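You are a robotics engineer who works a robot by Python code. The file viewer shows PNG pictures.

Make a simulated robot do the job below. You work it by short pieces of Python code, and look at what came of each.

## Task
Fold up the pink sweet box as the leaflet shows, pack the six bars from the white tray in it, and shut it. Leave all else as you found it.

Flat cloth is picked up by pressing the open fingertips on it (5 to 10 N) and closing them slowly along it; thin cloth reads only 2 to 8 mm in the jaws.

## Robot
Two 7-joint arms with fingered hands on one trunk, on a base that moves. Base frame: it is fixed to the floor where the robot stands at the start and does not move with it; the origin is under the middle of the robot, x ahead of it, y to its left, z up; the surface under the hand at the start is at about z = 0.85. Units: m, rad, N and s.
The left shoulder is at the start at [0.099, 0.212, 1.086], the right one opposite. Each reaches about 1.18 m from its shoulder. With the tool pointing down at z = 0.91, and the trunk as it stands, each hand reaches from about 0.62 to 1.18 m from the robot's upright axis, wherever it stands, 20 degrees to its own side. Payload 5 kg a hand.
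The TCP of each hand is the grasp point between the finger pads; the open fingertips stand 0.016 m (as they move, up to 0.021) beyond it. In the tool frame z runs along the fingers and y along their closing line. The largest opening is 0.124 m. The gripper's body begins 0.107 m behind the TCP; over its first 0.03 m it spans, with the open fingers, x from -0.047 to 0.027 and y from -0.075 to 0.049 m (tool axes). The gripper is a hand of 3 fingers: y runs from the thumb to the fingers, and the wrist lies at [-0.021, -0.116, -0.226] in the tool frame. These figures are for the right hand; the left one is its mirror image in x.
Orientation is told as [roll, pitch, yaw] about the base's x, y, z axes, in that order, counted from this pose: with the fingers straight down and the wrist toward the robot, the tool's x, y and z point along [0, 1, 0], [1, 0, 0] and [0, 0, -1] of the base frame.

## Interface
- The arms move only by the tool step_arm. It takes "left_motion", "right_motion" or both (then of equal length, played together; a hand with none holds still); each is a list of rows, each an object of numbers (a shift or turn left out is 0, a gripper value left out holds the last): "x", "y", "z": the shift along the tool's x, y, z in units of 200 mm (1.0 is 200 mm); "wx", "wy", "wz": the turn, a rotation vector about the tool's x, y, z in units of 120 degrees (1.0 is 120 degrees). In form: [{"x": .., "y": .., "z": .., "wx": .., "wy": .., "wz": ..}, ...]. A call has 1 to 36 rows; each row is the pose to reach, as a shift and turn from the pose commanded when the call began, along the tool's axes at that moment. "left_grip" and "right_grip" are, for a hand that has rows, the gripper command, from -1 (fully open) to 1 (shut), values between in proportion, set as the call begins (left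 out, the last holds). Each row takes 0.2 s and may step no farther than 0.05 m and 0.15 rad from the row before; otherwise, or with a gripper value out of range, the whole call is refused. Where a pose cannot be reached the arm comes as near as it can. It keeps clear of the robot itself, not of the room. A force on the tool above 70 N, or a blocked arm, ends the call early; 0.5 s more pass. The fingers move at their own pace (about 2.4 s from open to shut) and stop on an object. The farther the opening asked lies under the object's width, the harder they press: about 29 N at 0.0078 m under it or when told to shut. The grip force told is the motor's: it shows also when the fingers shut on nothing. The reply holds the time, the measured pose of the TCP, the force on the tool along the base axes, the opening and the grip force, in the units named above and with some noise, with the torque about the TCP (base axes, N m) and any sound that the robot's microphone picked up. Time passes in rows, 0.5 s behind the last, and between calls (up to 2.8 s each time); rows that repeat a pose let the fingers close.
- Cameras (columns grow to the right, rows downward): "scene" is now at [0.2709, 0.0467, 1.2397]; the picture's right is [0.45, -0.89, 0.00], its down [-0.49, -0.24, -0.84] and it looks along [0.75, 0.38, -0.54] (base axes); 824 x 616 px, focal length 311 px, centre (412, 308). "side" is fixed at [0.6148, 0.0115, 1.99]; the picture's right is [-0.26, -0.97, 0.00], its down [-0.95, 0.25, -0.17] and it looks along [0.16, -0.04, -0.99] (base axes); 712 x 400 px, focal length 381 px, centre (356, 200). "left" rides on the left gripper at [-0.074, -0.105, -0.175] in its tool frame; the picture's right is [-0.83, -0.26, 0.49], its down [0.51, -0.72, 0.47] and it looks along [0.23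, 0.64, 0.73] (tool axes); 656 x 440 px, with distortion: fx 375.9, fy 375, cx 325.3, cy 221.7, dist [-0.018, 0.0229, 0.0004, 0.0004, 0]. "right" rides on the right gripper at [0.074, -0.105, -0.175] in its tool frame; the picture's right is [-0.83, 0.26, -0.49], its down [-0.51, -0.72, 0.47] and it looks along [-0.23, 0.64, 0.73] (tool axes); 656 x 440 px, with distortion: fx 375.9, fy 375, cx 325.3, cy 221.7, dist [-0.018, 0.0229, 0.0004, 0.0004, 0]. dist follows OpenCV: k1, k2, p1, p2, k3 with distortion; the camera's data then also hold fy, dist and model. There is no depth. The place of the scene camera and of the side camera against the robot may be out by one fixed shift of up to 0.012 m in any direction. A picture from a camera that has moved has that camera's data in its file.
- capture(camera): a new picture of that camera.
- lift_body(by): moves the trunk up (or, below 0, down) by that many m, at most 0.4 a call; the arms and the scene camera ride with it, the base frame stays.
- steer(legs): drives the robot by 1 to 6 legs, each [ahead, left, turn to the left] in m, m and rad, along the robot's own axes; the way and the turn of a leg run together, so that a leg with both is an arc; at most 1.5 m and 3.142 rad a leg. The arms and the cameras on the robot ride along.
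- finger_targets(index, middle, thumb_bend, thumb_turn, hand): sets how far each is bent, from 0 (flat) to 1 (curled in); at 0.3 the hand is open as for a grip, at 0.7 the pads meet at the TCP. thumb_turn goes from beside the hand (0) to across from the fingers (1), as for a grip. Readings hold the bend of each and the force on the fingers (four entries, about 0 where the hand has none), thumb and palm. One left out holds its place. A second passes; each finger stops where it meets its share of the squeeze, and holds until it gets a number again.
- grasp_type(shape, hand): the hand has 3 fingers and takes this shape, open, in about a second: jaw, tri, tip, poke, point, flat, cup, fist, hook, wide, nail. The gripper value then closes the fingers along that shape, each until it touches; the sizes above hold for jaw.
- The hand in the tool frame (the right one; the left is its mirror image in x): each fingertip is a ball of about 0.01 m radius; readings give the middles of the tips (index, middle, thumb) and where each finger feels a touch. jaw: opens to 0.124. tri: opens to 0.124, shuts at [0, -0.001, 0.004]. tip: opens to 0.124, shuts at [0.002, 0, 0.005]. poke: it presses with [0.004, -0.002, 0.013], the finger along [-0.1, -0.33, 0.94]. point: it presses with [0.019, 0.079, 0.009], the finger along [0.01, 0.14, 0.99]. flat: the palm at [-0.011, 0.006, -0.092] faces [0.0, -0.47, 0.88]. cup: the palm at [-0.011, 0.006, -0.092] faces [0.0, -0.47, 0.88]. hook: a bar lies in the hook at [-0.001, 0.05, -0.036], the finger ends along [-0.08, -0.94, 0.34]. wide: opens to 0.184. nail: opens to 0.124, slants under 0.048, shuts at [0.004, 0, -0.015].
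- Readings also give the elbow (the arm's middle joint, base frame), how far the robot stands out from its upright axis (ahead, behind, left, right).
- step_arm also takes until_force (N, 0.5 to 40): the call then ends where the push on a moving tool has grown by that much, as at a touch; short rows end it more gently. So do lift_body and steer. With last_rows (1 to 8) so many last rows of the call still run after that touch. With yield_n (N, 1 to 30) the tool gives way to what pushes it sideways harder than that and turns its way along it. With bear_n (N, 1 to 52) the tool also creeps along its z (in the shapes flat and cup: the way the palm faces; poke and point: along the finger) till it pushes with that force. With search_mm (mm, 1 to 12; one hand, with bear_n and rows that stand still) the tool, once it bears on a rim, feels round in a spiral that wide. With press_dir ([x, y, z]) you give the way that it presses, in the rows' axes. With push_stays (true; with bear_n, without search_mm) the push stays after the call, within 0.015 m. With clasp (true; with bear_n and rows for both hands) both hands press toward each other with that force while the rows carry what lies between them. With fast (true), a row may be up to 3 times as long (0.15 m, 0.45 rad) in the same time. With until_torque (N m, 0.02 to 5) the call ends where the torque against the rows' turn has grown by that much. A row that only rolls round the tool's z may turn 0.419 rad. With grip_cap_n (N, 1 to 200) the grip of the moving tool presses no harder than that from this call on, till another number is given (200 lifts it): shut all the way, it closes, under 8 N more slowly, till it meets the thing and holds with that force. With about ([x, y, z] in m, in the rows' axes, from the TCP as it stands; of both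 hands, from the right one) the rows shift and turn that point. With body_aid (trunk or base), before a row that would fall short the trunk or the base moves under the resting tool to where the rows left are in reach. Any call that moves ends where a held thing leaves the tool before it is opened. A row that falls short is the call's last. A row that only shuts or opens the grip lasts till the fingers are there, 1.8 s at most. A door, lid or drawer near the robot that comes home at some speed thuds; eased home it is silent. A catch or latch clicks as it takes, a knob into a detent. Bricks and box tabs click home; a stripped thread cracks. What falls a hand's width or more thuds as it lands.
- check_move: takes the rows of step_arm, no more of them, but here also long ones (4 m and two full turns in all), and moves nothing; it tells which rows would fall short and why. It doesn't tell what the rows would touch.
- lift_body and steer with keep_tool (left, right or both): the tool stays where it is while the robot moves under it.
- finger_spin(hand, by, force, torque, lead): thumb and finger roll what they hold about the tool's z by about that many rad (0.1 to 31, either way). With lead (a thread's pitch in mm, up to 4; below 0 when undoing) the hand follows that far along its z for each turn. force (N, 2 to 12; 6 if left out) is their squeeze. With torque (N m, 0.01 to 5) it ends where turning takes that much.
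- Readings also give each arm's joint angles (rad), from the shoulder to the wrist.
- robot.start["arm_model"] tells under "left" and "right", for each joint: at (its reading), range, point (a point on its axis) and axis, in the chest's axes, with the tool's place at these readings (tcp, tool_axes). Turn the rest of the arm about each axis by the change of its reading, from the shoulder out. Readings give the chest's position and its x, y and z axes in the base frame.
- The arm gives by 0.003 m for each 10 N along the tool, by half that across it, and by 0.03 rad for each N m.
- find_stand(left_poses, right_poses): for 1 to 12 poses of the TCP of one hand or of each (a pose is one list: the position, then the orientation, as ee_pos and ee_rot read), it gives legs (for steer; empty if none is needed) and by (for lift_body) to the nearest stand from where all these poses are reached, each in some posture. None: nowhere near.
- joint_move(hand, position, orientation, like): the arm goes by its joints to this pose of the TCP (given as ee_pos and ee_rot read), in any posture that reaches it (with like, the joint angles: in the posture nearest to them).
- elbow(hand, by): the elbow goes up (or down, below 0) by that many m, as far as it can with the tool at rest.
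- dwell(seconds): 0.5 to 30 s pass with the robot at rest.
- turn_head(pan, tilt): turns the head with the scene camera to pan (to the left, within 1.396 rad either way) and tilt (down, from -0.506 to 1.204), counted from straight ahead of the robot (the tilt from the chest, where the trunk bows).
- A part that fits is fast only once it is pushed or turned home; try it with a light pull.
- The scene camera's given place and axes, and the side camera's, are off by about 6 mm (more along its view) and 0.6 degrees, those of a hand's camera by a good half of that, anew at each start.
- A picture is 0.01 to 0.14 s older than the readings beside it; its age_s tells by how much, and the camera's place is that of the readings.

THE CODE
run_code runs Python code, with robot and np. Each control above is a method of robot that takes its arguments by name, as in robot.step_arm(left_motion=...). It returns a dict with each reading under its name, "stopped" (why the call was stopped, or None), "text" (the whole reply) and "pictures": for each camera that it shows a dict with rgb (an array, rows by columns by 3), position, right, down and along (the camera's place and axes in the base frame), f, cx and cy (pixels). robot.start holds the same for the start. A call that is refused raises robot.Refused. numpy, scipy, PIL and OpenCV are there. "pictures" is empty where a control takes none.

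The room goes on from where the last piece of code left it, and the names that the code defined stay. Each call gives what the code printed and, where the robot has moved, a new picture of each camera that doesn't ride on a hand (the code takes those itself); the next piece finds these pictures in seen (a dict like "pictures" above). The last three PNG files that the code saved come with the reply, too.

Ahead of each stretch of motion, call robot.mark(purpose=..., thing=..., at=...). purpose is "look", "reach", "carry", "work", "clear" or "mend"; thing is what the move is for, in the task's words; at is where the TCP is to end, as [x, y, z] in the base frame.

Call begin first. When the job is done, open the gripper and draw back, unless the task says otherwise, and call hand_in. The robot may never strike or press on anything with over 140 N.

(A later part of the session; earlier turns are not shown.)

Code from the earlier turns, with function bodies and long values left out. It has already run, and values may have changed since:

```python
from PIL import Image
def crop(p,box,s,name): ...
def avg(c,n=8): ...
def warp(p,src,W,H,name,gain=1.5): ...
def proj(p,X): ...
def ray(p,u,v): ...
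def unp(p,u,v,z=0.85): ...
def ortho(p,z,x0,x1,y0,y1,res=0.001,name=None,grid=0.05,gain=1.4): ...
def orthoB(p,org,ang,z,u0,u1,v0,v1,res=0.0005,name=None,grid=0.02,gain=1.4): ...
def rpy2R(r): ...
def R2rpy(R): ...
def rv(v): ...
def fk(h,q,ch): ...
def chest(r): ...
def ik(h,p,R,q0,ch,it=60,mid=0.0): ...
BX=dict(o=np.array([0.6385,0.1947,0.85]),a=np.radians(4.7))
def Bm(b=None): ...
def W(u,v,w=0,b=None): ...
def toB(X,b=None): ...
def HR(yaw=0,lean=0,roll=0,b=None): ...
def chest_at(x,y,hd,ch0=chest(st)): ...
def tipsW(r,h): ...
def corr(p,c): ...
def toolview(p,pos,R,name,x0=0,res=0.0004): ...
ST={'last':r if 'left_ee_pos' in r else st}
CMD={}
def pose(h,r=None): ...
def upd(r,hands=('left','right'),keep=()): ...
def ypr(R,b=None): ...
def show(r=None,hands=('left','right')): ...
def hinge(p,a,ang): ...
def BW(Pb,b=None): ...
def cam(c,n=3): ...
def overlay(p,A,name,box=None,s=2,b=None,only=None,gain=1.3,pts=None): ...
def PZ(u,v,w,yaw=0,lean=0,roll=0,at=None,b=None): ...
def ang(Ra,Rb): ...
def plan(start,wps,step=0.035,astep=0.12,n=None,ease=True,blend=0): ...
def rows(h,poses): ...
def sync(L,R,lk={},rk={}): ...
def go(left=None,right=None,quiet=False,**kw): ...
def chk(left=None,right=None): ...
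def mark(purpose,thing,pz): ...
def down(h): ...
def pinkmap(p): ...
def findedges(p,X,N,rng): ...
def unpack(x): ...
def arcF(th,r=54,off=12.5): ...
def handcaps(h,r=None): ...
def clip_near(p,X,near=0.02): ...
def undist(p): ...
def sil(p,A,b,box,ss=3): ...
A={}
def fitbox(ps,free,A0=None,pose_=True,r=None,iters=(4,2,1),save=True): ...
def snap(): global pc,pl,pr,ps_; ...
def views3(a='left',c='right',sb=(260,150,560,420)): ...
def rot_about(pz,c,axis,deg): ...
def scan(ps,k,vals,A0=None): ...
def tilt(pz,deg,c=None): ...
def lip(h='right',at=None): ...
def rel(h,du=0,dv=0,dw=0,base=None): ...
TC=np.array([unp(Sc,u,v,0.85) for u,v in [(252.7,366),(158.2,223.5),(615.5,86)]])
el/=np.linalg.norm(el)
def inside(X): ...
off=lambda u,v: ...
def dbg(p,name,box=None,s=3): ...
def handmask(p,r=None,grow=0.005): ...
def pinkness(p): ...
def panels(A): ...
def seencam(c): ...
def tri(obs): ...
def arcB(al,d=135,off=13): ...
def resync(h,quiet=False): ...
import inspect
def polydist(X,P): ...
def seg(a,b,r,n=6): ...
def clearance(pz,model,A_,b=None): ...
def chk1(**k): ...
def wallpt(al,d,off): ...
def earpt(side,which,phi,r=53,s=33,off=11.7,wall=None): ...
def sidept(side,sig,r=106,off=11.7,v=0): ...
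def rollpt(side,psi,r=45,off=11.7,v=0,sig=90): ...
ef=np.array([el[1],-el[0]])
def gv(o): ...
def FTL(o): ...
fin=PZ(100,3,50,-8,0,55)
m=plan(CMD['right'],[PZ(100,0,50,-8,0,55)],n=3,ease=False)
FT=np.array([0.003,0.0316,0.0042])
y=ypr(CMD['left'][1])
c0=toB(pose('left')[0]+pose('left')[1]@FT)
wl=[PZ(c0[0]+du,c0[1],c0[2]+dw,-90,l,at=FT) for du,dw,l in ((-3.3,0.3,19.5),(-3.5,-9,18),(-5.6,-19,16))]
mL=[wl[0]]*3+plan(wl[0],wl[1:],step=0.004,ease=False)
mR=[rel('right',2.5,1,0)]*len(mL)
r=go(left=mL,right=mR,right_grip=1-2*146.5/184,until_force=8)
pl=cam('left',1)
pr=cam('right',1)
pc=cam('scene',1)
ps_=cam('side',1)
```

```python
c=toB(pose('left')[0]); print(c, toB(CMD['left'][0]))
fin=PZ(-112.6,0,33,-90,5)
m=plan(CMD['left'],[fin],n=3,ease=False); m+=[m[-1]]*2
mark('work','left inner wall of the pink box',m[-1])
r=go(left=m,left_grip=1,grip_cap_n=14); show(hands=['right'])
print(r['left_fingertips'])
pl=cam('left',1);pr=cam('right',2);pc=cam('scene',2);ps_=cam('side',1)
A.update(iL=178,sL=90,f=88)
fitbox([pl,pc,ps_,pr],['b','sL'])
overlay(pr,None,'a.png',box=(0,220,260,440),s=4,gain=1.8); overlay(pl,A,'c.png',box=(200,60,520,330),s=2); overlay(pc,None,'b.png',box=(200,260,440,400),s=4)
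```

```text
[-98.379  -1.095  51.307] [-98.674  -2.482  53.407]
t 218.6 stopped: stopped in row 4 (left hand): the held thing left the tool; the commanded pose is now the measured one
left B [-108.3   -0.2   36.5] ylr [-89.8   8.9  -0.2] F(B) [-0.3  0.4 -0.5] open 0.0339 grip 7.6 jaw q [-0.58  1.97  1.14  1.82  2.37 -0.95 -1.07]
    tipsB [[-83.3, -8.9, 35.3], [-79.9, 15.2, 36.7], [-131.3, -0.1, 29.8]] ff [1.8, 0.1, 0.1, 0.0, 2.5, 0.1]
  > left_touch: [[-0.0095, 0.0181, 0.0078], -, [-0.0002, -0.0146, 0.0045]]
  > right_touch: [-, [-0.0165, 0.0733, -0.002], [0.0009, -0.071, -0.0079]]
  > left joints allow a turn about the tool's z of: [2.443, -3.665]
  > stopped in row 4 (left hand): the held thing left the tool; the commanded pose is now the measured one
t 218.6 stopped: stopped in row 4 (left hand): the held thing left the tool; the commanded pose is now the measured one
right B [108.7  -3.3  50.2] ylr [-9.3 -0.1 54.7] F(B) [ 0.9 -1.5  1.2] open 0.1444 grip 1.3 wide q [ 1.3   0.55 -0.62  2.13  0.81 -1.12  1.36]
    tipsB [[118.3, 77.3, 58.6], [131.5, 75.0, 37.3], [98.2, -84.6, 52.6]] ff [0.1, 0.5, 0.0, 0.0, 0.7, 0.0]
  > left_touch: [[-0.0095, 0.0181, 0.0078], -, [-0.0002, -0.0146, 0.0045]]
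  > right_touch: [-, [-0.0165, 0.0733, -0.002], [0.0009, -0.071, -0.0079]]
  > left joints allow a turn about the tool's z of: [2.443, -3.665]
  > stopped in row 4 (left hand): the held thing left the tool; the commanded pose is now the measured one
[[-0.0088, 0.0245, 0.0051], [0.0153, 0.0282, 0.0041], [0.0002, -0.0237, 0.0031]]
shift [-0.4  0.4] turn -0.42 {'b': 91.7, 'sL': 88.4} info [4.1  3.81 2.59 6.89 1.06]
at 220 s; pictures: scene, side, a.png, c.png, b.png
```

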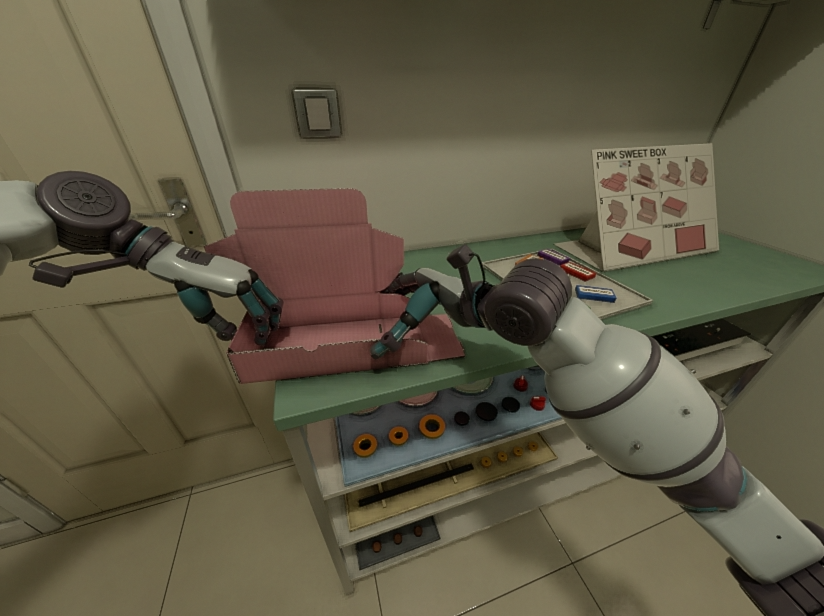

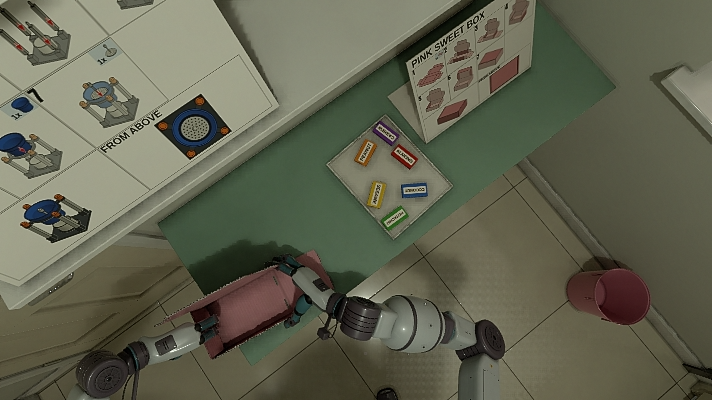

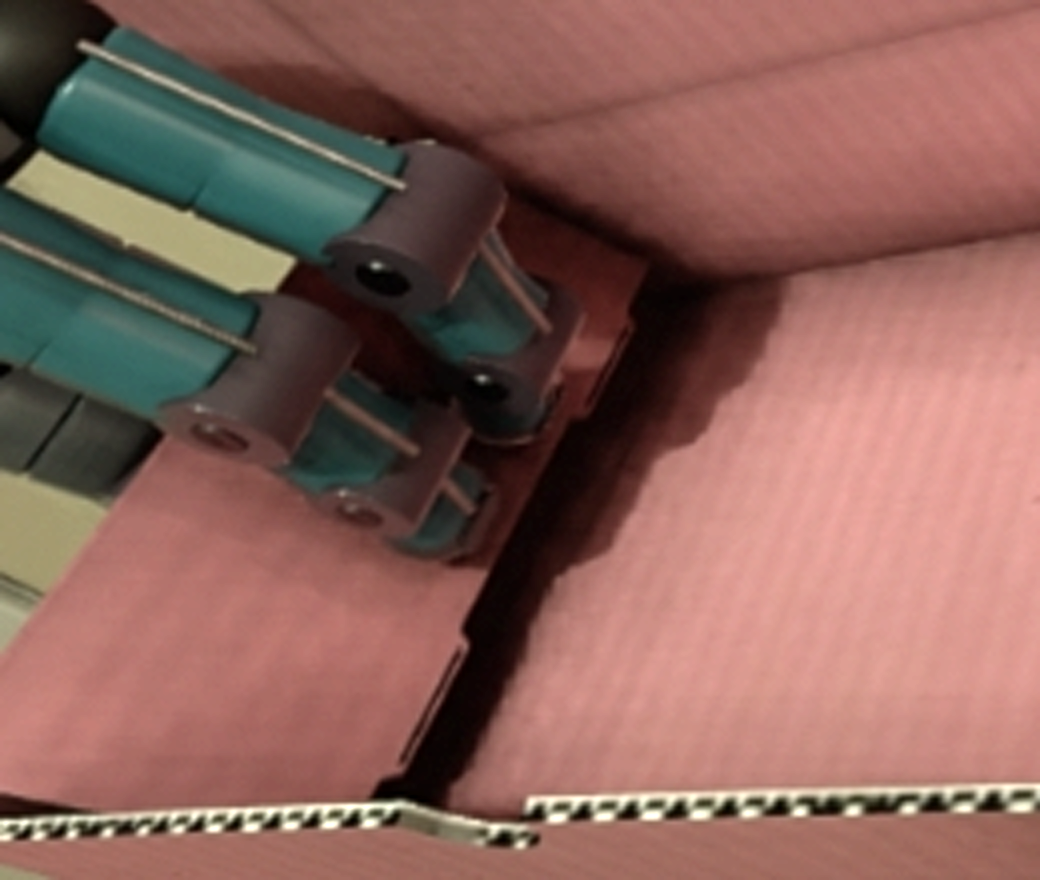

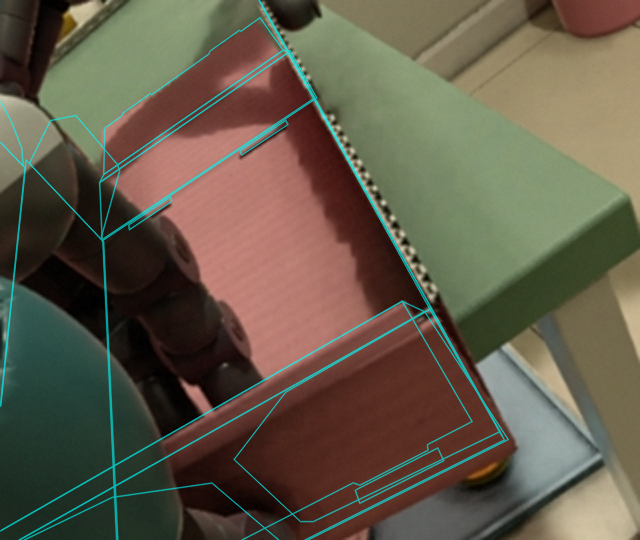

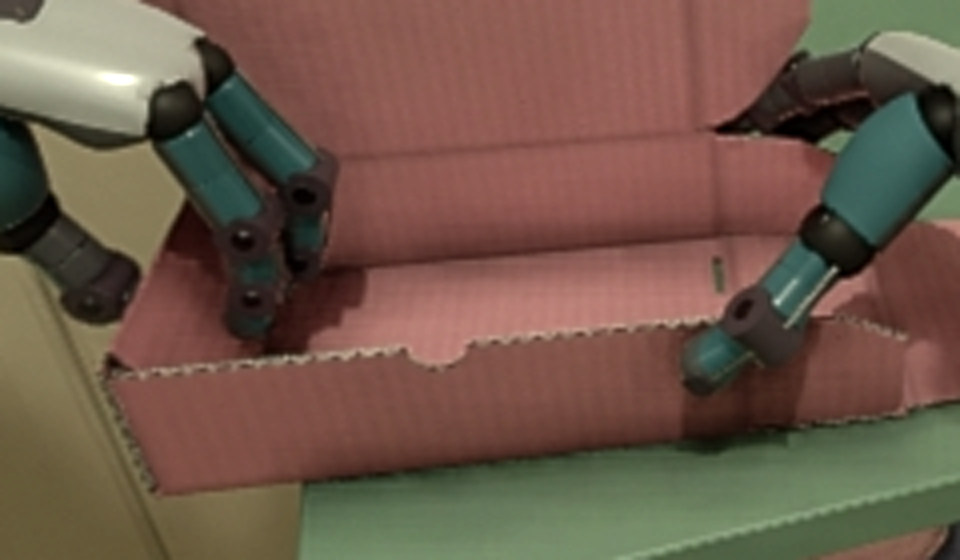

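```python
resync('left')
fin=PZ(-113.2,0,33,-90,5)
m=plan(CMD['left'],[fin],n=2,ease=False); m+=[m[-1]]*3
mark('work','left inner wall of the pink box',m[-1])
r=go(left=m,left_grip=1,grip_cap_n=14); show(hands=['right'])
print(r['left_fingertips'])
pl=cam('left',1);pr=cam('right',2);pc=cam('scene',2);ps_=cam('side',1)
overlay(pr,None,'a.png',box=(0,220,260,440),s=3,gain=1.8); overlay(pl,None,'c.png',box=(200,130,520,380),s=2); overlay(pc,None,'b.png',box=(200,260,440,400),s=3)
```

```text
left cmd [-108.4   -2.3   40.6] [-85.6   6.7   1.8] meas [-107.9   -1.4   36.5] [-89.4   8.9  -0.2] res 0.0104
t 221.2 stopped: None
left B [-111.5    1.8   31.5] ylr [-93.9   7.3  -1.8] F(B) [ 0.9 -0.   3.9] open 0.0176 grip 13.6 jaw q [-0.6   2.    1.14  1.77  2.4  -1.04 -1.14]
    tipsB [[-93.9, -7.2, 29.3], [-91.0, 15.8, 30.5], [-124.4, 1.9, 27.2]] ff [9.8, 0.5, 0.0, 0.0, 9.0, 0.1]
  > left_touch: [[-0.0089, 0.0111, 0.0062], [0.0153, 0.0092, 0.0041], [-0.001, -0.0055, 0.0031]]
  > right_touch: [-, [-0.0167, 0.0724, -0.0009], [0.0012, -0.0715, -0.0092]]
  > left joints allow a turn about the tool's z of: [2.269, -3.665]
t 221.2 stopped: None
right B [109.   -3.1  50. ] ylr [-8.9 -0.1 54.7] F(B) [ 0.1 -1.   1.5] open 0.1456 grip 0.6 wide q [ 1.29  0.55 -0.62  2.13  0.81 -1.12  1.36]
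    tipsB [[118.0, 77.5, 58.4], [131.2, 75.3, 37.1], [99.2, -84.4, 52.1]] ff [0.0, 0.4, 0.1, 0.0, 1.0, 0.0]
  > left_touch: [[-0.0089, 0.0111, 0.0062], [0.0153, 0.0092, 0.0041], [-0.001, -0.0055, 0.0031]]
  > right_touch: [-, [-0.0167, 0.0724, -0.0009], [0.0012, -0.0715, -0.0092]]
  > left joints allow a turn about the tool's z of: [2.269, -3.665]
[[-0.0076, 0.0178, 0.0048], [0.0155, 0.0192, 0.003], [-0.0007, -0.0133, 0.0027]]
at 221 s; pictures: scene, side, a.png, c.png, b.png
```

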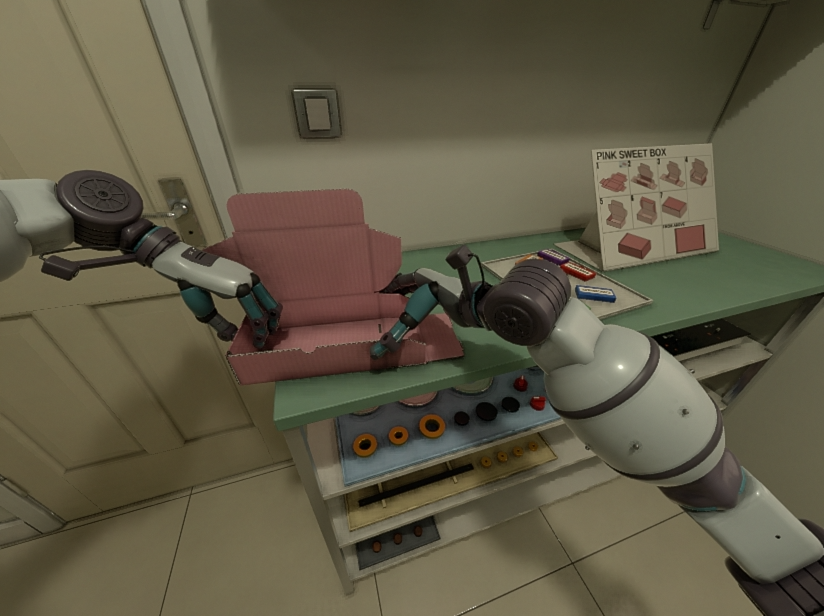

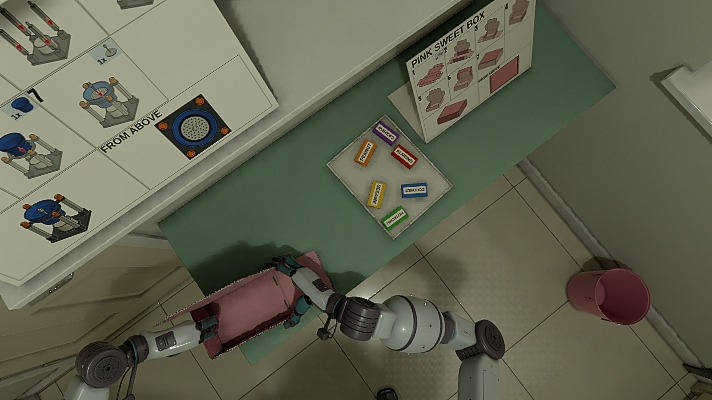

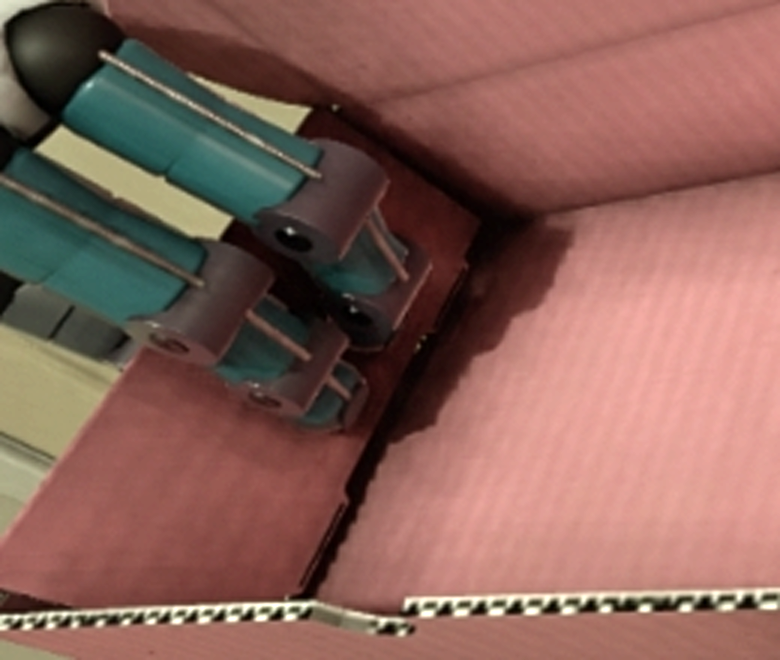

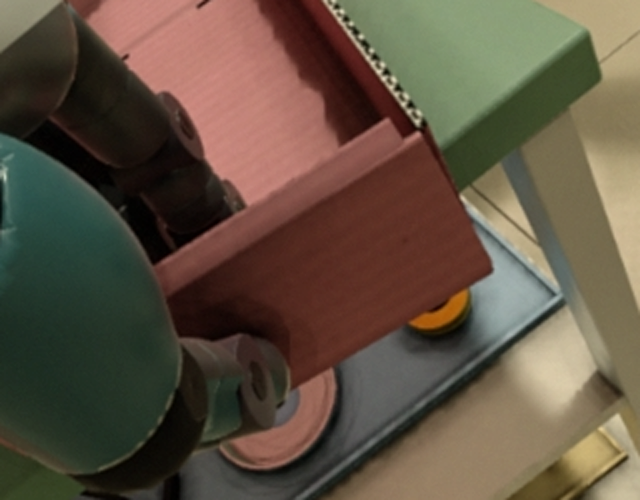

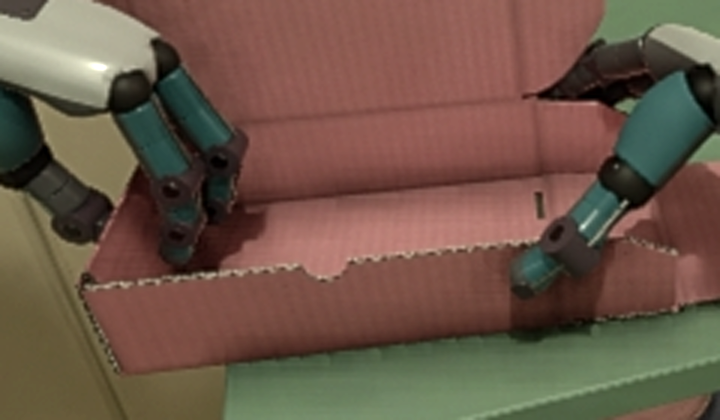

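```python
resync('left')
A.update(iL=170); fitbox([pl,pc,ps_,pr],['b','sL'])
print(toB(tipsW(ST['last'],'left')).round(1))
fin=PZ(-112.5,0,33,-90,4)
m=plan(CMD['left'],[fin],n=2,ease=False); m+=[m[-1]]*2
mark('work','left inner wall of the pink box',m[-1])
r=go(left=m,left_grip=1,grip_cap_n=29); show(hands=['right'])
print(r['left_fingertips'])
pl=cam('left',1);pr=cam('right',2);pc=cam('scene',2);ps_=cam('side',1)
overlay(pr,None,'a.png',box=(0,220,260,440),s=3,gain=1.8); overlay(pl,None,'c.png',box=(300,150,460,280),s=5,gain=1.8)
```

```text
left cmd [-112.1    0.    31.7] [-93.9   5.9  -1.6] meas [-111.5    1.8   31.5] [-93.9   7.3  -1.8] res 0.0009
shift [ 0.3 -0.7] turn 0.22 {'b': 92.2, 'sL': 89.8} info [4.2  4.33 2.69 7.09 1.25]
[[ -94.1   -6.1   29.3]
 [ -91.2   16.9   30.5]
 [-124.6    3.1   27.2]]
t 222.8 stopped: None
left B [-112.8   -1.1   32.9] ylr [-90.1   5.4  -0.5] F(B) [-0.6  0.2  0.5] open 0.0154 grip 29.0 jaw q [-0.56  1.98  1.12  1.83  2.32 -0.98 -1.03]
    tipsB [[-97.3, -10.5, 30.2], [-96.2, 15.0, 31.3], [-125.2, -1.2, 29.6]] ff [16.7, 4.5, 0.2, 0.1, 22.4, 0.0]
  > left_touch: [[-0.009, 0.0094, 0.0052], [0.0162, 0.0086, 0.0033], [-0.0004, -0.0039, 0.0019]]
  > right_touch: [[0.0187, 0.0691, -0.0261], [-0.0158, 0.0726, -0.0017], [0.002, -0.0722, -0.0081]]
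  > left joints allow a turn about the tool's z of: [2.443, -3.491]
t 222.8 stopped: None
right B [108.8  -2.6  49.9] ylr [-8.9 -0.1 54.8] F(B) [ 1.9 -0.4 -1.1] open 0.1457 grip 0.8 wide q [ 1.29  0.55 -0.62  2.13  0.81 -1.12  1.36]
    tipsB [[117.8, 78.0, 58.3], [131.0, 75.8, 36.9], [98.9, -84.0, 52.0]] ff [0.3, 0.4, 0.1, 0.1, 1.1, 0.0]
  > left_touch: [[-0.009, 0.0094, 0.0052], [0.0162, 0.0086, 0.0033], [-0.0004, -0.0039, 0.0019]]
  > right_touch: [[0.0187, 0.0691, -0.0261], [-0.0158, 0.0726, -0.0017], [0.002, -0.0722, -0.0081]]
  > left joints allow a turn about the tool's z of: [2.443, -3.491]
[[-0.0094, 0.0152, 0.0042], [0.0161, 0.0164, 0.003], [-0.0001, -0.0126, 0.0021]]
at 223 s; pictures: scene, side, a.png, c.png
```

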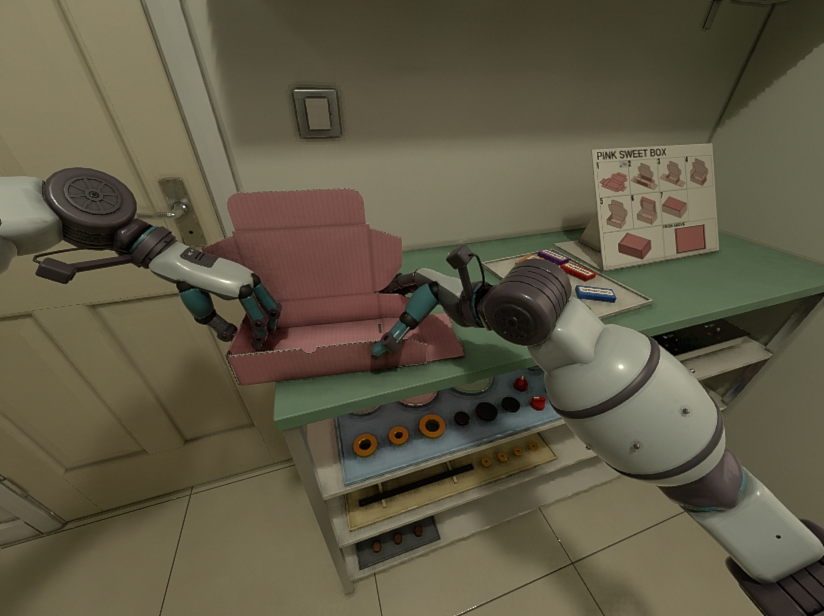

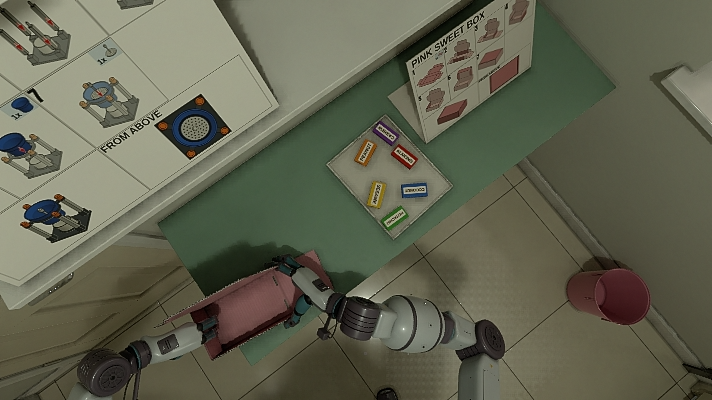

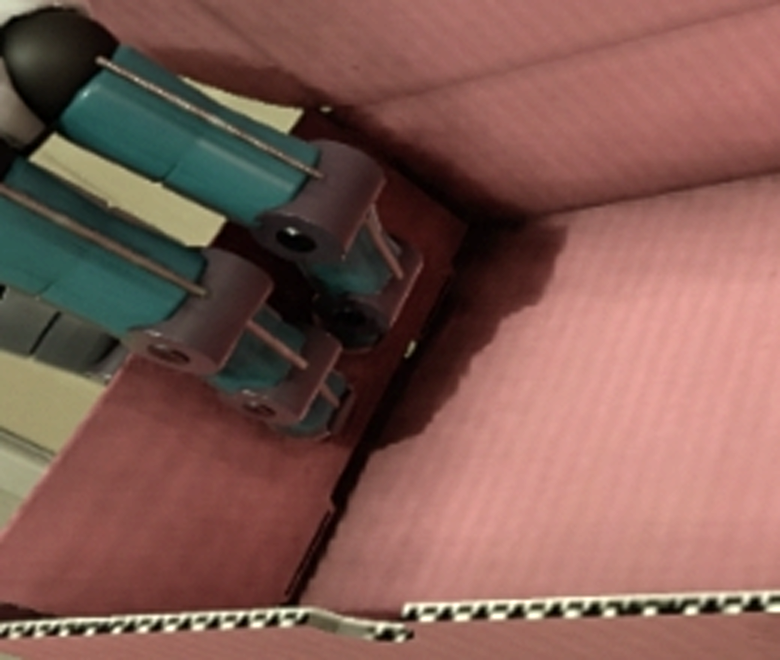

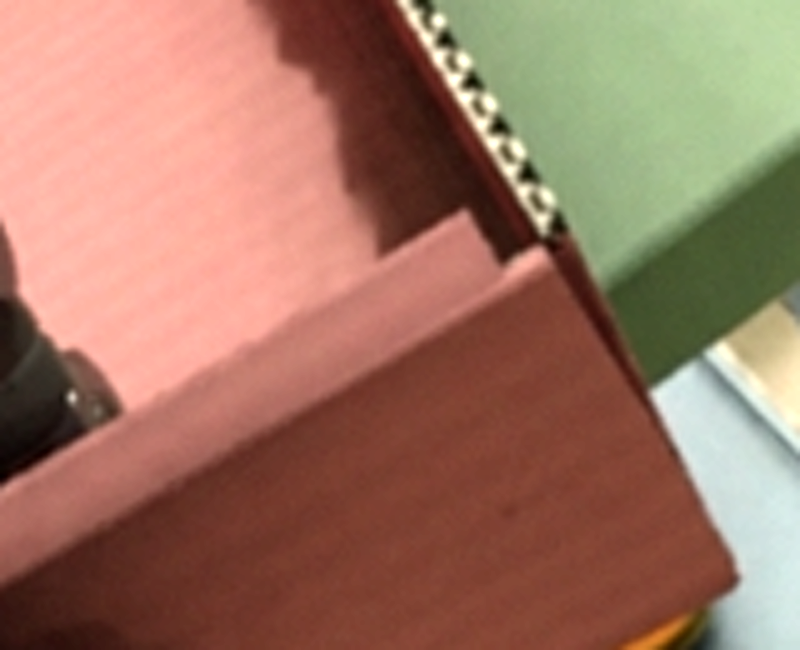

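```python
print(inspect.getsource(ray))
def hitB(p,px,axis,val):
    d=ray(p,np.array([px],float)); d=np.array(d).reshape(-1,3)[0]@Bm(); o=toB(p['position']); t=(val-o[axis])/d[axis]; return o+t*d
A.update(iL=176); fitbox([pl,pc,ps_,pr],['b','sL'])
for nm,px,v in (('spine in',(393,192),-66.6),('spine out',(400.6,203),-66.6),('wall top out',(409.6,200),-70),('wall top in',(407,199),-70),('wall bottom',(447.5,265.5),-70)):
    print(nm,hitB(pl,px,1,v).round(1))
print(toB(pl['position']).round(),toB(pr['position']).round())
pr=cam('right',5)
overlay(pr,None,'a.png',box=(80,270,180,430),s=6,gain=3.0); overlay(pr,A,'b.png',box=(80,270,180,430),s=6,gain=3.0,only=['iL','slotL1','slotL-1','base'])
```

```text
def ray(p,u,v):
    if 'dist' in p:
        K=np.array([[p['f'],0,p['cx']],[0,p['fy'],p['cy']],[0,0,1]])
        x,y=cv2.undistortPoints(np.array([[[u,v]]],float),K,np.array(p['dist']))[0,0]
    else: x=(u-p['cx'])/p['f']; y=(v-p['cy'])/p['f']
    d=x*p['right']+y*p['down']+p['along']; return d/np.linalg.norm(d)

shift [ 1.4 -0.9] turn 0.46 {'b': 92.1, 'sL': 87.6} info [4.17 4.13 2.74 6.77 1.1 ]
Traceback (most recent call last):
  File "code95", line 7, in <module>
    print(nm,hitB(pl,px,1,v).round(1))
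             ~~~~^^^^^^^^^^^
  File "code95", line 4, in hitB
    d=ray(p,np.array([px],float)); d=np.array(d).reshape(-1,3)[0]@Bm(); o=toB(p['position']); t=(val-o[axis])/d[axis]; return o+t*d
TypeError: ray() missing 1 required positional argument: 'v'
at 223 s; pictures: none, as the robot has not moved
```

```python
def hitB(p,px,axis,val):
    d=ray(p,px[0],px[1])@Bm(); o=toB(p['position']); t=(val-o[axis])/d[axis]; return o+t*d
for nm,px,v in (('spine in',(393,192),-66.6),('spine out',(400.6,203),-66.6),('wall top out',(409.6,200),-70),('wall top in',(407,199),-70),('wall bottom',(447.5,265.5),-70)):
    print(nm,hitB(pl,px,1,v).round(1))
print(toB(pl['position']).round(),toB(pr['position']).round())
pr=cam('right',5)
overlay(pr,None,'a.png',box=(80,270,180,430),s=5,gain=3.0); overlay(pr,A,'b.png',box=(80,270,180,430),s=5,gain=3.0,only=['iL','slotL1','slotL-1','base'])
a=np.hstack([np.array(Image.open('a.png')),np.array(Image.open('b.png'))]); Image.fromarray(a).save('a.png'); import os; os.remove('b.png')
```

```text
spine in [-112.7  -66.6   70.7]
spine out [-110.2  -66.6   58.9]
wall top out [-31.8 -70.  -28.2]
wall top in [-99.  -70.   46.9]
wall bottom [-133.8  -70.    27.3]
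[-237.  -73.  196.] [ 191. -126.  213.]
at 223 s; pictures: a.png
```

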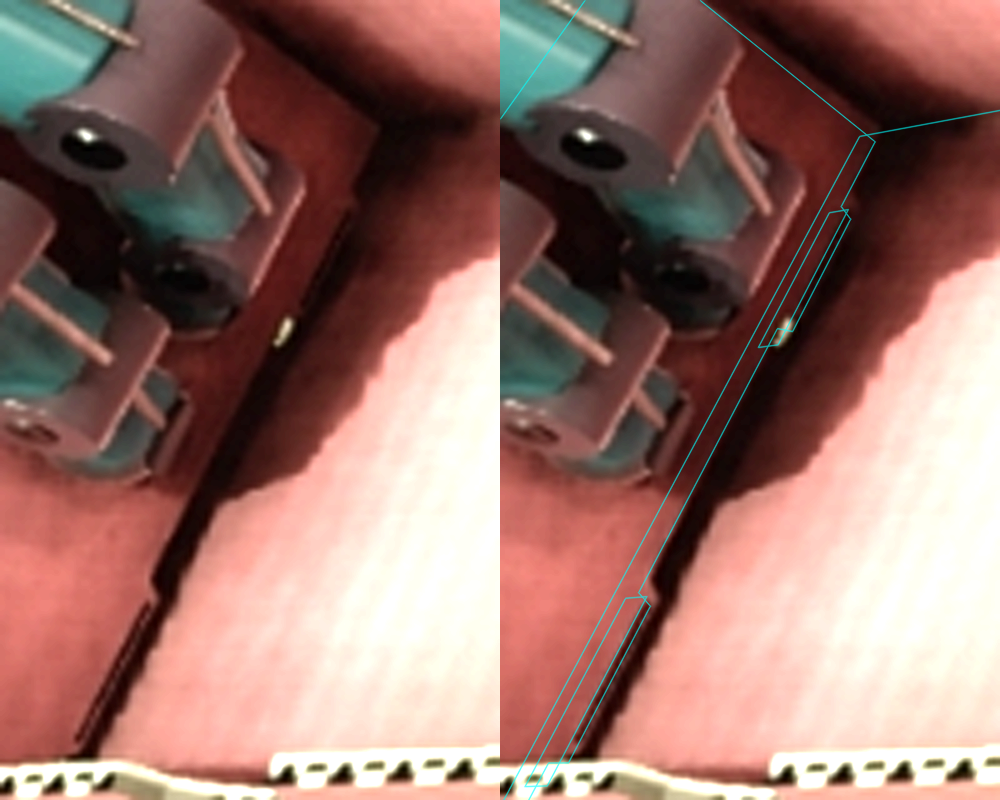

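```python
C=np.array([0,0.0027,0.003]); cb=toB(CMD['left'][0]+CMD['left'][1]@C); y=ypr(CMD['left'][1]); print(cb,y)
fin=PZ(cb[0],cb[1],cb[2]-1,y[0],-16,at=C)
m=[PZ(cb[0],cb[1],cb[2]-1.0*k/6,y[0],y[1]+(-16-y[1])*k/6,at=C) for k in range(1,7)]
print(chk1(left=m))
mark('work','left inner wall of the pink box',m[-1])
r=go(left=m,until_force=15); show(hands=['right'])
pl=cam('left',1);pr=cam('right',3);pc=cam('scene',2);ps_=cam('side',1)
overlay(pr,None,'a.png',box=(0,220,260,440),s=3,gain=2.2); overlay(pl,None,'c.png',box=(280,130,480,300),s=4,gain=1.8)
```

```text
[-111.032    1.761   30.196] [-90.459   4.     -0.   ]
every row is in reach
t 224.5 stopped: None
left B [-112.6    1.3   32.4] ylr [-90.4 -14.6  -0.6] F(B) [-1.1  0.6  1. ] open 0.0143 grip 28.9 jaw q [-0.43  2.14  1.    1.84  2.08 -1.09 -0.76]
    tipsB [[-100.7, -7.9, 26.4], [-99.6, 16.9, 26.5], [-125.4, 1.4, 33.8]] ff [18.8, 3.3, 0.1, 0.0, 22.6, 0.0]
  > left_touch: [[-0.0088, 0.007, 0.0051], [0.0166, 0.0067, 0.0047], [0.0006, -0.0058, 0.0]]
  > right_touch: [[0.0179, 0.0699, -0.027], [-0.0168, 0.0722, -0.0009], [0.0021, -0.0714, -0.008]]
  > left joints allow a turn about the tool's z of: [2.094, -3.142]
t 224.5 stopped: None
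right B [108.8  -1.   50.7] ylr [-9.6  0.1 54.8] F(B) [ 0.9 -0.2  0.4] open 0.1453 grip 0.9 wide q [ 1.29  0.55 -0.62  2.13  0.81 -1.12  1.36]
    tipsB [[118.8, 79.4, 59.3], [132.0, 77.1, 37.9], [97.9, -82.2, 52.6]] ff [0.8, 0.4, 0.0, 0.0, 1.2, 0.0]
  > left_touch: [[-0.0088, 0.007, 0.0051], [0.0166, 0.0067, 0.0047], [0.0006, -0.0058, 0.0]]
  > right_touch: [[0.0179, 0.0699, -0.027], [-0.0168, 0.0722, -0.0009], [0.0021, -0.0714, -0.008]]
  > left joints allow a turn about the tool's z of: [2.094, -3.142]
at 224 s; pictures: scene, side, a.png, c.png
```

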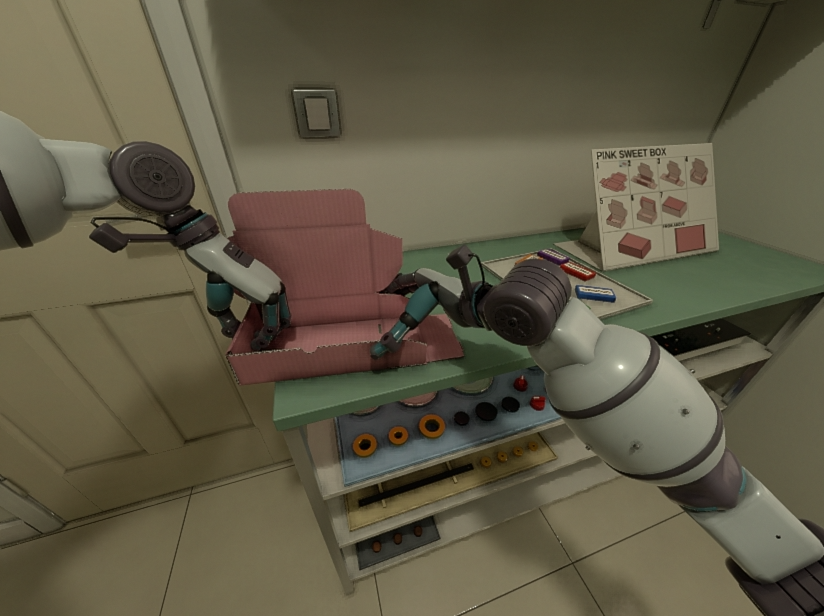

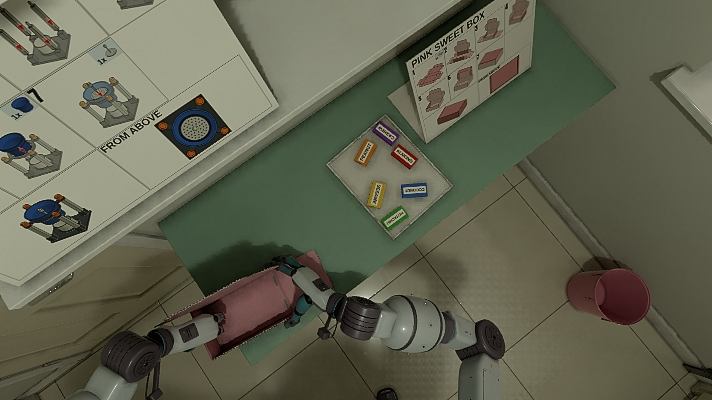

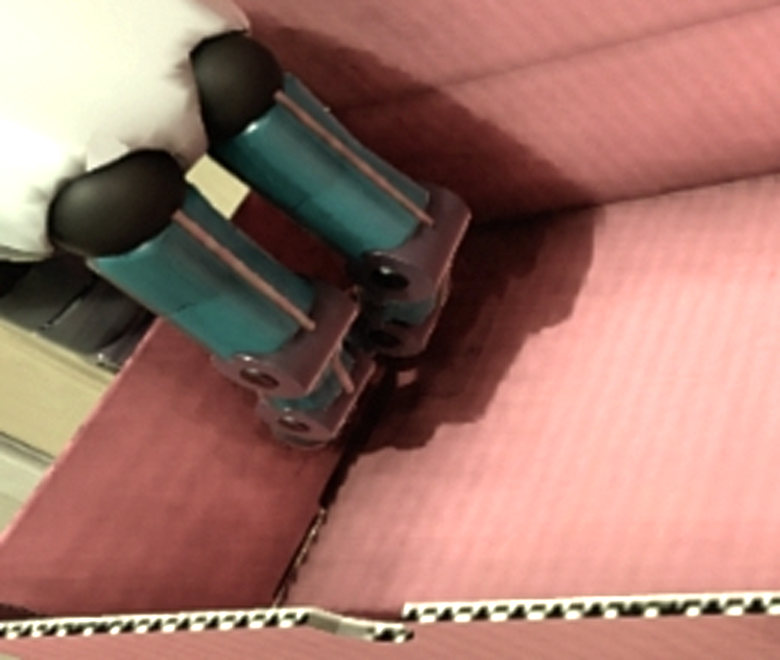

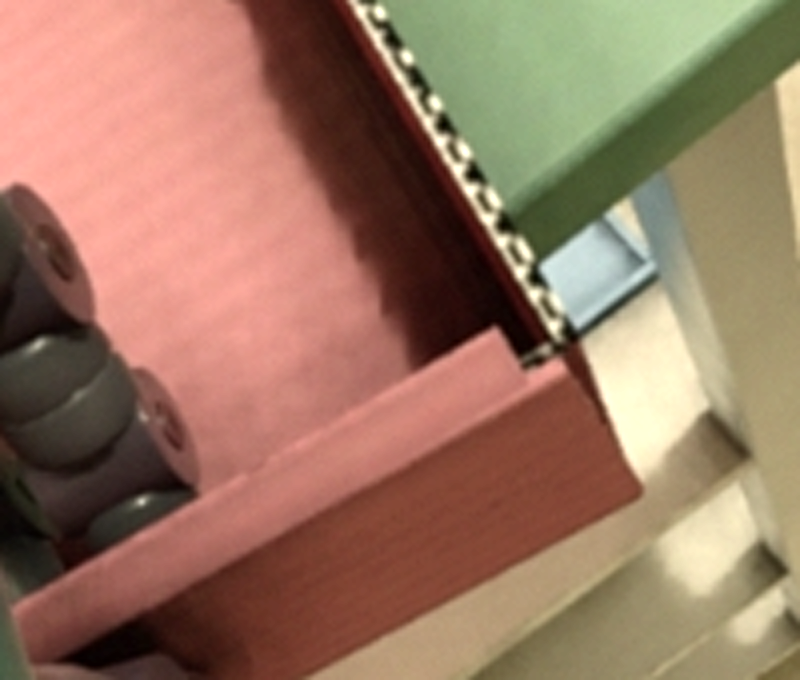

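```python
print(r['text'][-900:]); print([k for k in r if 'sound' in k or 'mic' in k])
pr=cam('right',6)
overlay(pr,None,'a.png',box=(75,360,135,430),s=12,gain=2.6)
```

```text
957, -0.001, 0.07]
right_force: [0.0, -0.9, 0.4]
right_wrist_torque: [0.04, -0.01, -0.03]
right_opening: 0.1453
right_gripper_force: 0.9
right_shape: wide
right_bend: [0.26, 0.26, 0.04, 0.99]
right_finger forces: [0.8, 0.4, 0.0, 0.0, 1.2, 0.0]
right_fingertips: [[0.009, 0.081, -0.002], [-0.0162, 0.0809, -0.0006], [0.0, -0.0819, -0.0035]]
right_touch: [[0.0179, 0.0699, -0.027], [-0.0168, 0.0722, -0.0009], [0.0021, -0.0714, -0.008]]
right_joint angles: [1.293, 0.55, -0.616, 2.135, 0.81, -1.117, 1.358]
right_elbow: [0.2963, -0.2784, 0.7749]
left joints allow a turn about the tool's z of: [2.094, -3.142]
trunk travel left (down, up): [-0.275, 0.288]
robot x, y, heading: [-0.116, 0.1335, 0.082]
stands out: [0.817, 0.297, 0.691, 0.537]
chest position: [-0.036, 0.1391, 1.0981]
chest axes: [[0.8047, 0.0655, -0.59], [-0.0807, 0.9967, 0.0006], [0.5882, 0.0471, 0.8074]]
head pan, tilt: [0.002, 0.6]
[]
at 224 s; pictures: a.png
```

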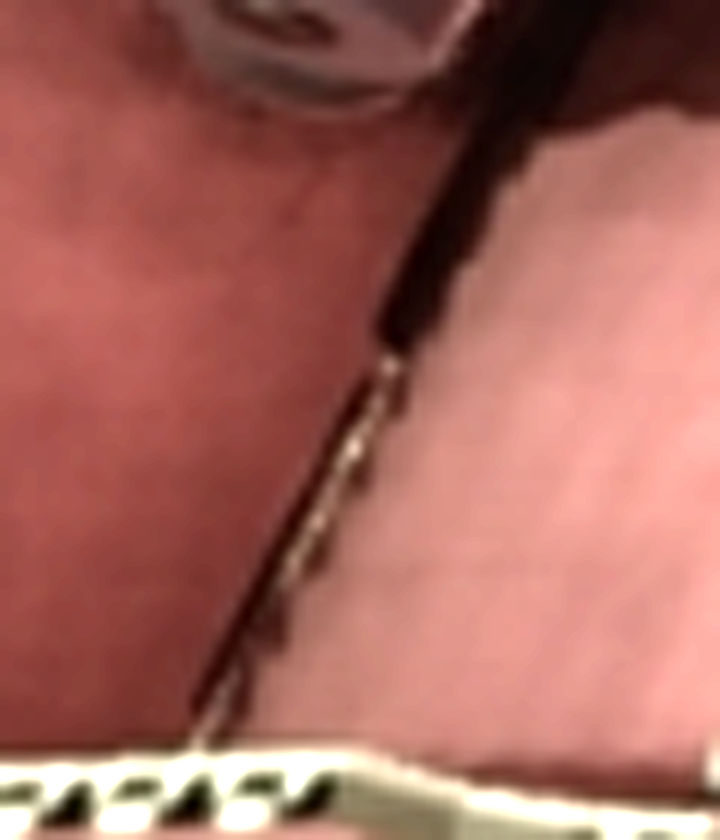

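```python
print(r['left_wrist_torque'], np.array(r['left_wrist_torque'])@Bm())
A.update(iL=179,sL=89); fitbox([pl,pc,ps_,pr],['b','sL'])
print(np.degrees(BX['a']),inside(BX['o']))
def boxat(fr,le,a): return dict(o=np.r_[TC[0,:2]+el*fr/1000+ef*le/1000,BX['o'][2]],a=np.radians(a))
def carry(pz,b0,b1):
    Q=rv([0,0,b1['a']-b0['a']]); return b1['o']+Q@(pz[0]-b0['o']),Q@pz[1]
def blerp(b0,b1,t): return dict(o=b0['o']*(1-t)+b1['o']*t,a=b0['a']*(1-t)+b1['a']*t)
B0=dict(BX); B1=boxat(95,148,4)
for nm,q in (('FL',(-118,-70)),('BL',(-118,70)),('FR',(115,-69)),('flap',(247,-64)),('flap2',(180,-70)),('flapB',(247,64))): print(nm,inside(W(*q,0,B1)).round())
ts=np.cumsum([0.35,0.75,1,1,1,1,0.75,0.35]); ts/=ts[-1]
mL=[carry(CMD['left'],B0,blerp(B0,B1,t)) for t in ts]; mR=[carry(CMD['right'],B0,blerp(B0,B1,t)) for t in ts]
print(toB(CMD['left'][0]),toB(CMD['right'][0]),chk1(left=mL,right=mR))
```

```text
[-0.2, 0.0, 0.15] [-0.047 -0.194  0.15 ]
shift [-0.1 -0.7] turn -0.12 {'b': 91.9, 'sL': 88.3} info [4.52 4.68 2.96 6.39 1.54]
13.506369208185035 [131.311  71.969]
FL [65. 14.]
BL [198.  57.]
FR [ -6. 236.]
flap [-42. 363.]
flap2 [-27. 298.]
flapB [ 80. 403.]
[-112.666    2.195   32.824] [108.643  -0.847  50.   ] every row is in reach
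at 224 s; pictures: scene, side
```

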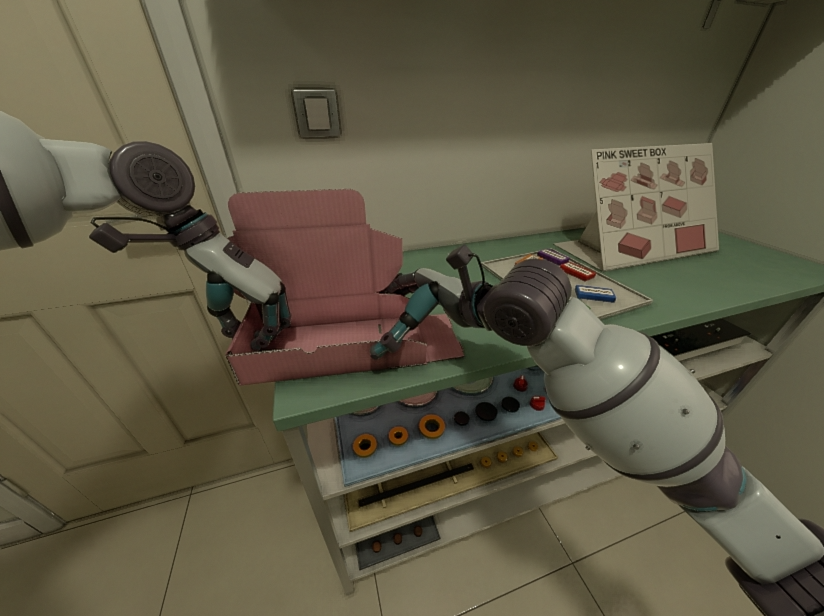

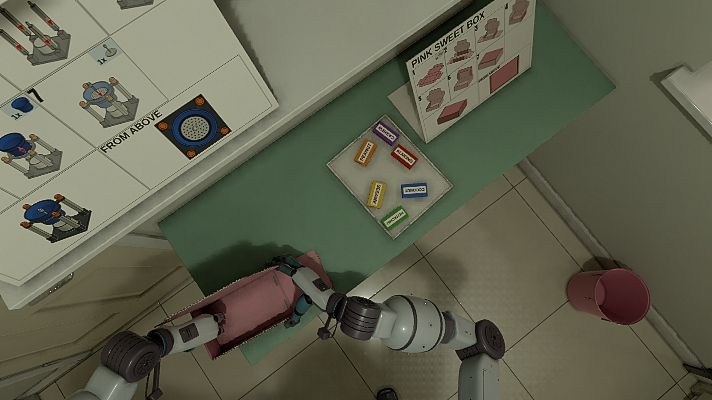

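```python
mL=[(p+np.array([0,0,0.002*min(1,3*t)]),R) for (p,R),t in zip(mL,ts)]
mark('carry','pink box',mL[-1])
r=go(left=mL,right=mR,quiet=True); BX.update(B1); show()
mark('work','left inner wall of the pink box',rel('left',0,0,-8))
m=[rel('left',0,0,-d) for d in (3,6,9,12,15,18,21)]
r=go(left=m,until_force=38); show(hands=['right']); print(np.array(r['left_wrist_torque'])@Bm())
pl=cam('left',1);pr=cam('right',3);pc=cam('scene',2);ps_=cam('side',1)
fitbox([pl,pc,ps_,pr],['b','sL'])
overlay(pr,None,'a.png',box=(0,220,260,440),s=3,gain=2.2); overlay(pl,None,'c.png',box=(280,130,480,300),s=3,gain=1.8)
```

```text
t 226.5 stopped: None
left B [-112.9    1.6   36.9] ylr [-90.1 -14.3  -0.2] F(B) [-0.1  1.2  0. ] open 0.0142 grip 29.2 jaw q [-0.49  2.28  1.07  1.83  2.11 -1.08 -0.81]
    tipsB [[-100.9, -7.5, 30.9], [-100.0, 17.3, 31.2], [-125.8, 1.6, 38.2]] ff [17.5, 3.0, 0.0, 0.0, 21.4, 0.0]
right B [107.7  -2.   51.1] ylr [-9.6  0.2 55.1] F(B) [ 0.9 -0.2  0.2] open 0.146 grip 0.7 wide q [ 1.14  0.69 -0.48  2.3   0.72 -1.15  1.49]
    tipsB [[119.5, 78.9, 59.6], [130.8, 76.2, 38.5], [96.8, -83.2, 52.8]] ff [1.1, 0.7, 0.0, 0.0, 1.5, 0.1]
  > left_touch: [[-0.0098, 0.0067, 0.0052], [0.0161, 0.0071, 0.0039], [-0.0002, -0.0054, 0.0007]]
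  > right_touch: [[0.0178, 0.0694, -0.0279], [-0.0158, 0.0719, -0.0019], [0.0012, -0.0721, -0.0054]]
  > left joints allow a turn about the tool's z of: [1.396, -2.618]
  > right joints allow a turn about the tool's z of: [1.571, -0.873]
t 228.2 stopped: None
left B [-113.3    1.9   25.5] ylr [-90.3 -14.5   0.1] F(B) [-6.6 -0.6 25.2] open 0.0139 grip 29.7 jaw q [-0.5   2.29  1.06  1.83  2.1  -1.06 -0.82]
    tipsB [[-103.0, -6.2, 20.9], [-101.6, 16.8, 21.5], [-126.1, 2.0, 26.9]] ff [18.7, 2.3, 0.0, 0.0, 27.3, 0.0]
  > left_touch: [[-0.0084, 0.0042, 0.0035], [0.0152, 0.0036, 0.003], [0.0004, -0.0061, -0.0003]]
  > right_touch: [[0.0179, 0.0693, -0.0268], [-0.0164, 0.0719, -0.0014], [0.0006, -0.0724, -0.004]]
  > left joints allow a turn about the tool's z of: [1.396, -2.618]
t 228.2 stopped: None
right B [108.   -2.5  50.2] ylr [-9.8  0.1 55.1] F(B) [1.2 1.3 0.7] open 0.146 grip 0.8 wide q [ 1.14  0.69 -0.48  2.3   0.72 -1.15  1.49]
    tipsB [[120.0, 78.4, 58.5], [131.4, 75.5, 37.4], [96.8, -83.7, 52.0]] ff [1.4, 0.8, 0.0, 0.0, 0.7, 0.0]
  > left_touch: [[-0.0084, 0.0042, 0.0035], [0.0152, 0.0036, 0.003], [0.0004, -0.0061, -0.0003]]
  > right_touch: [[0.0179, 0.0693, -0.0268], [-0.0164, 0.0719, -0.0014], [0.0006, -0.0724, -0.004]]
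  > left joints allow a turn about the tool's z of: [1.396, -2.618]
[-0.048 -0.107  0.1  ]
shift [-0.2  0.2] turn 0.04 {'b': 92.2, 'sL': 91.7} info [4.16 4.66 2.93 4.84 1.06]
at 228 s; pictures: scene, side, a.png, c.png
```

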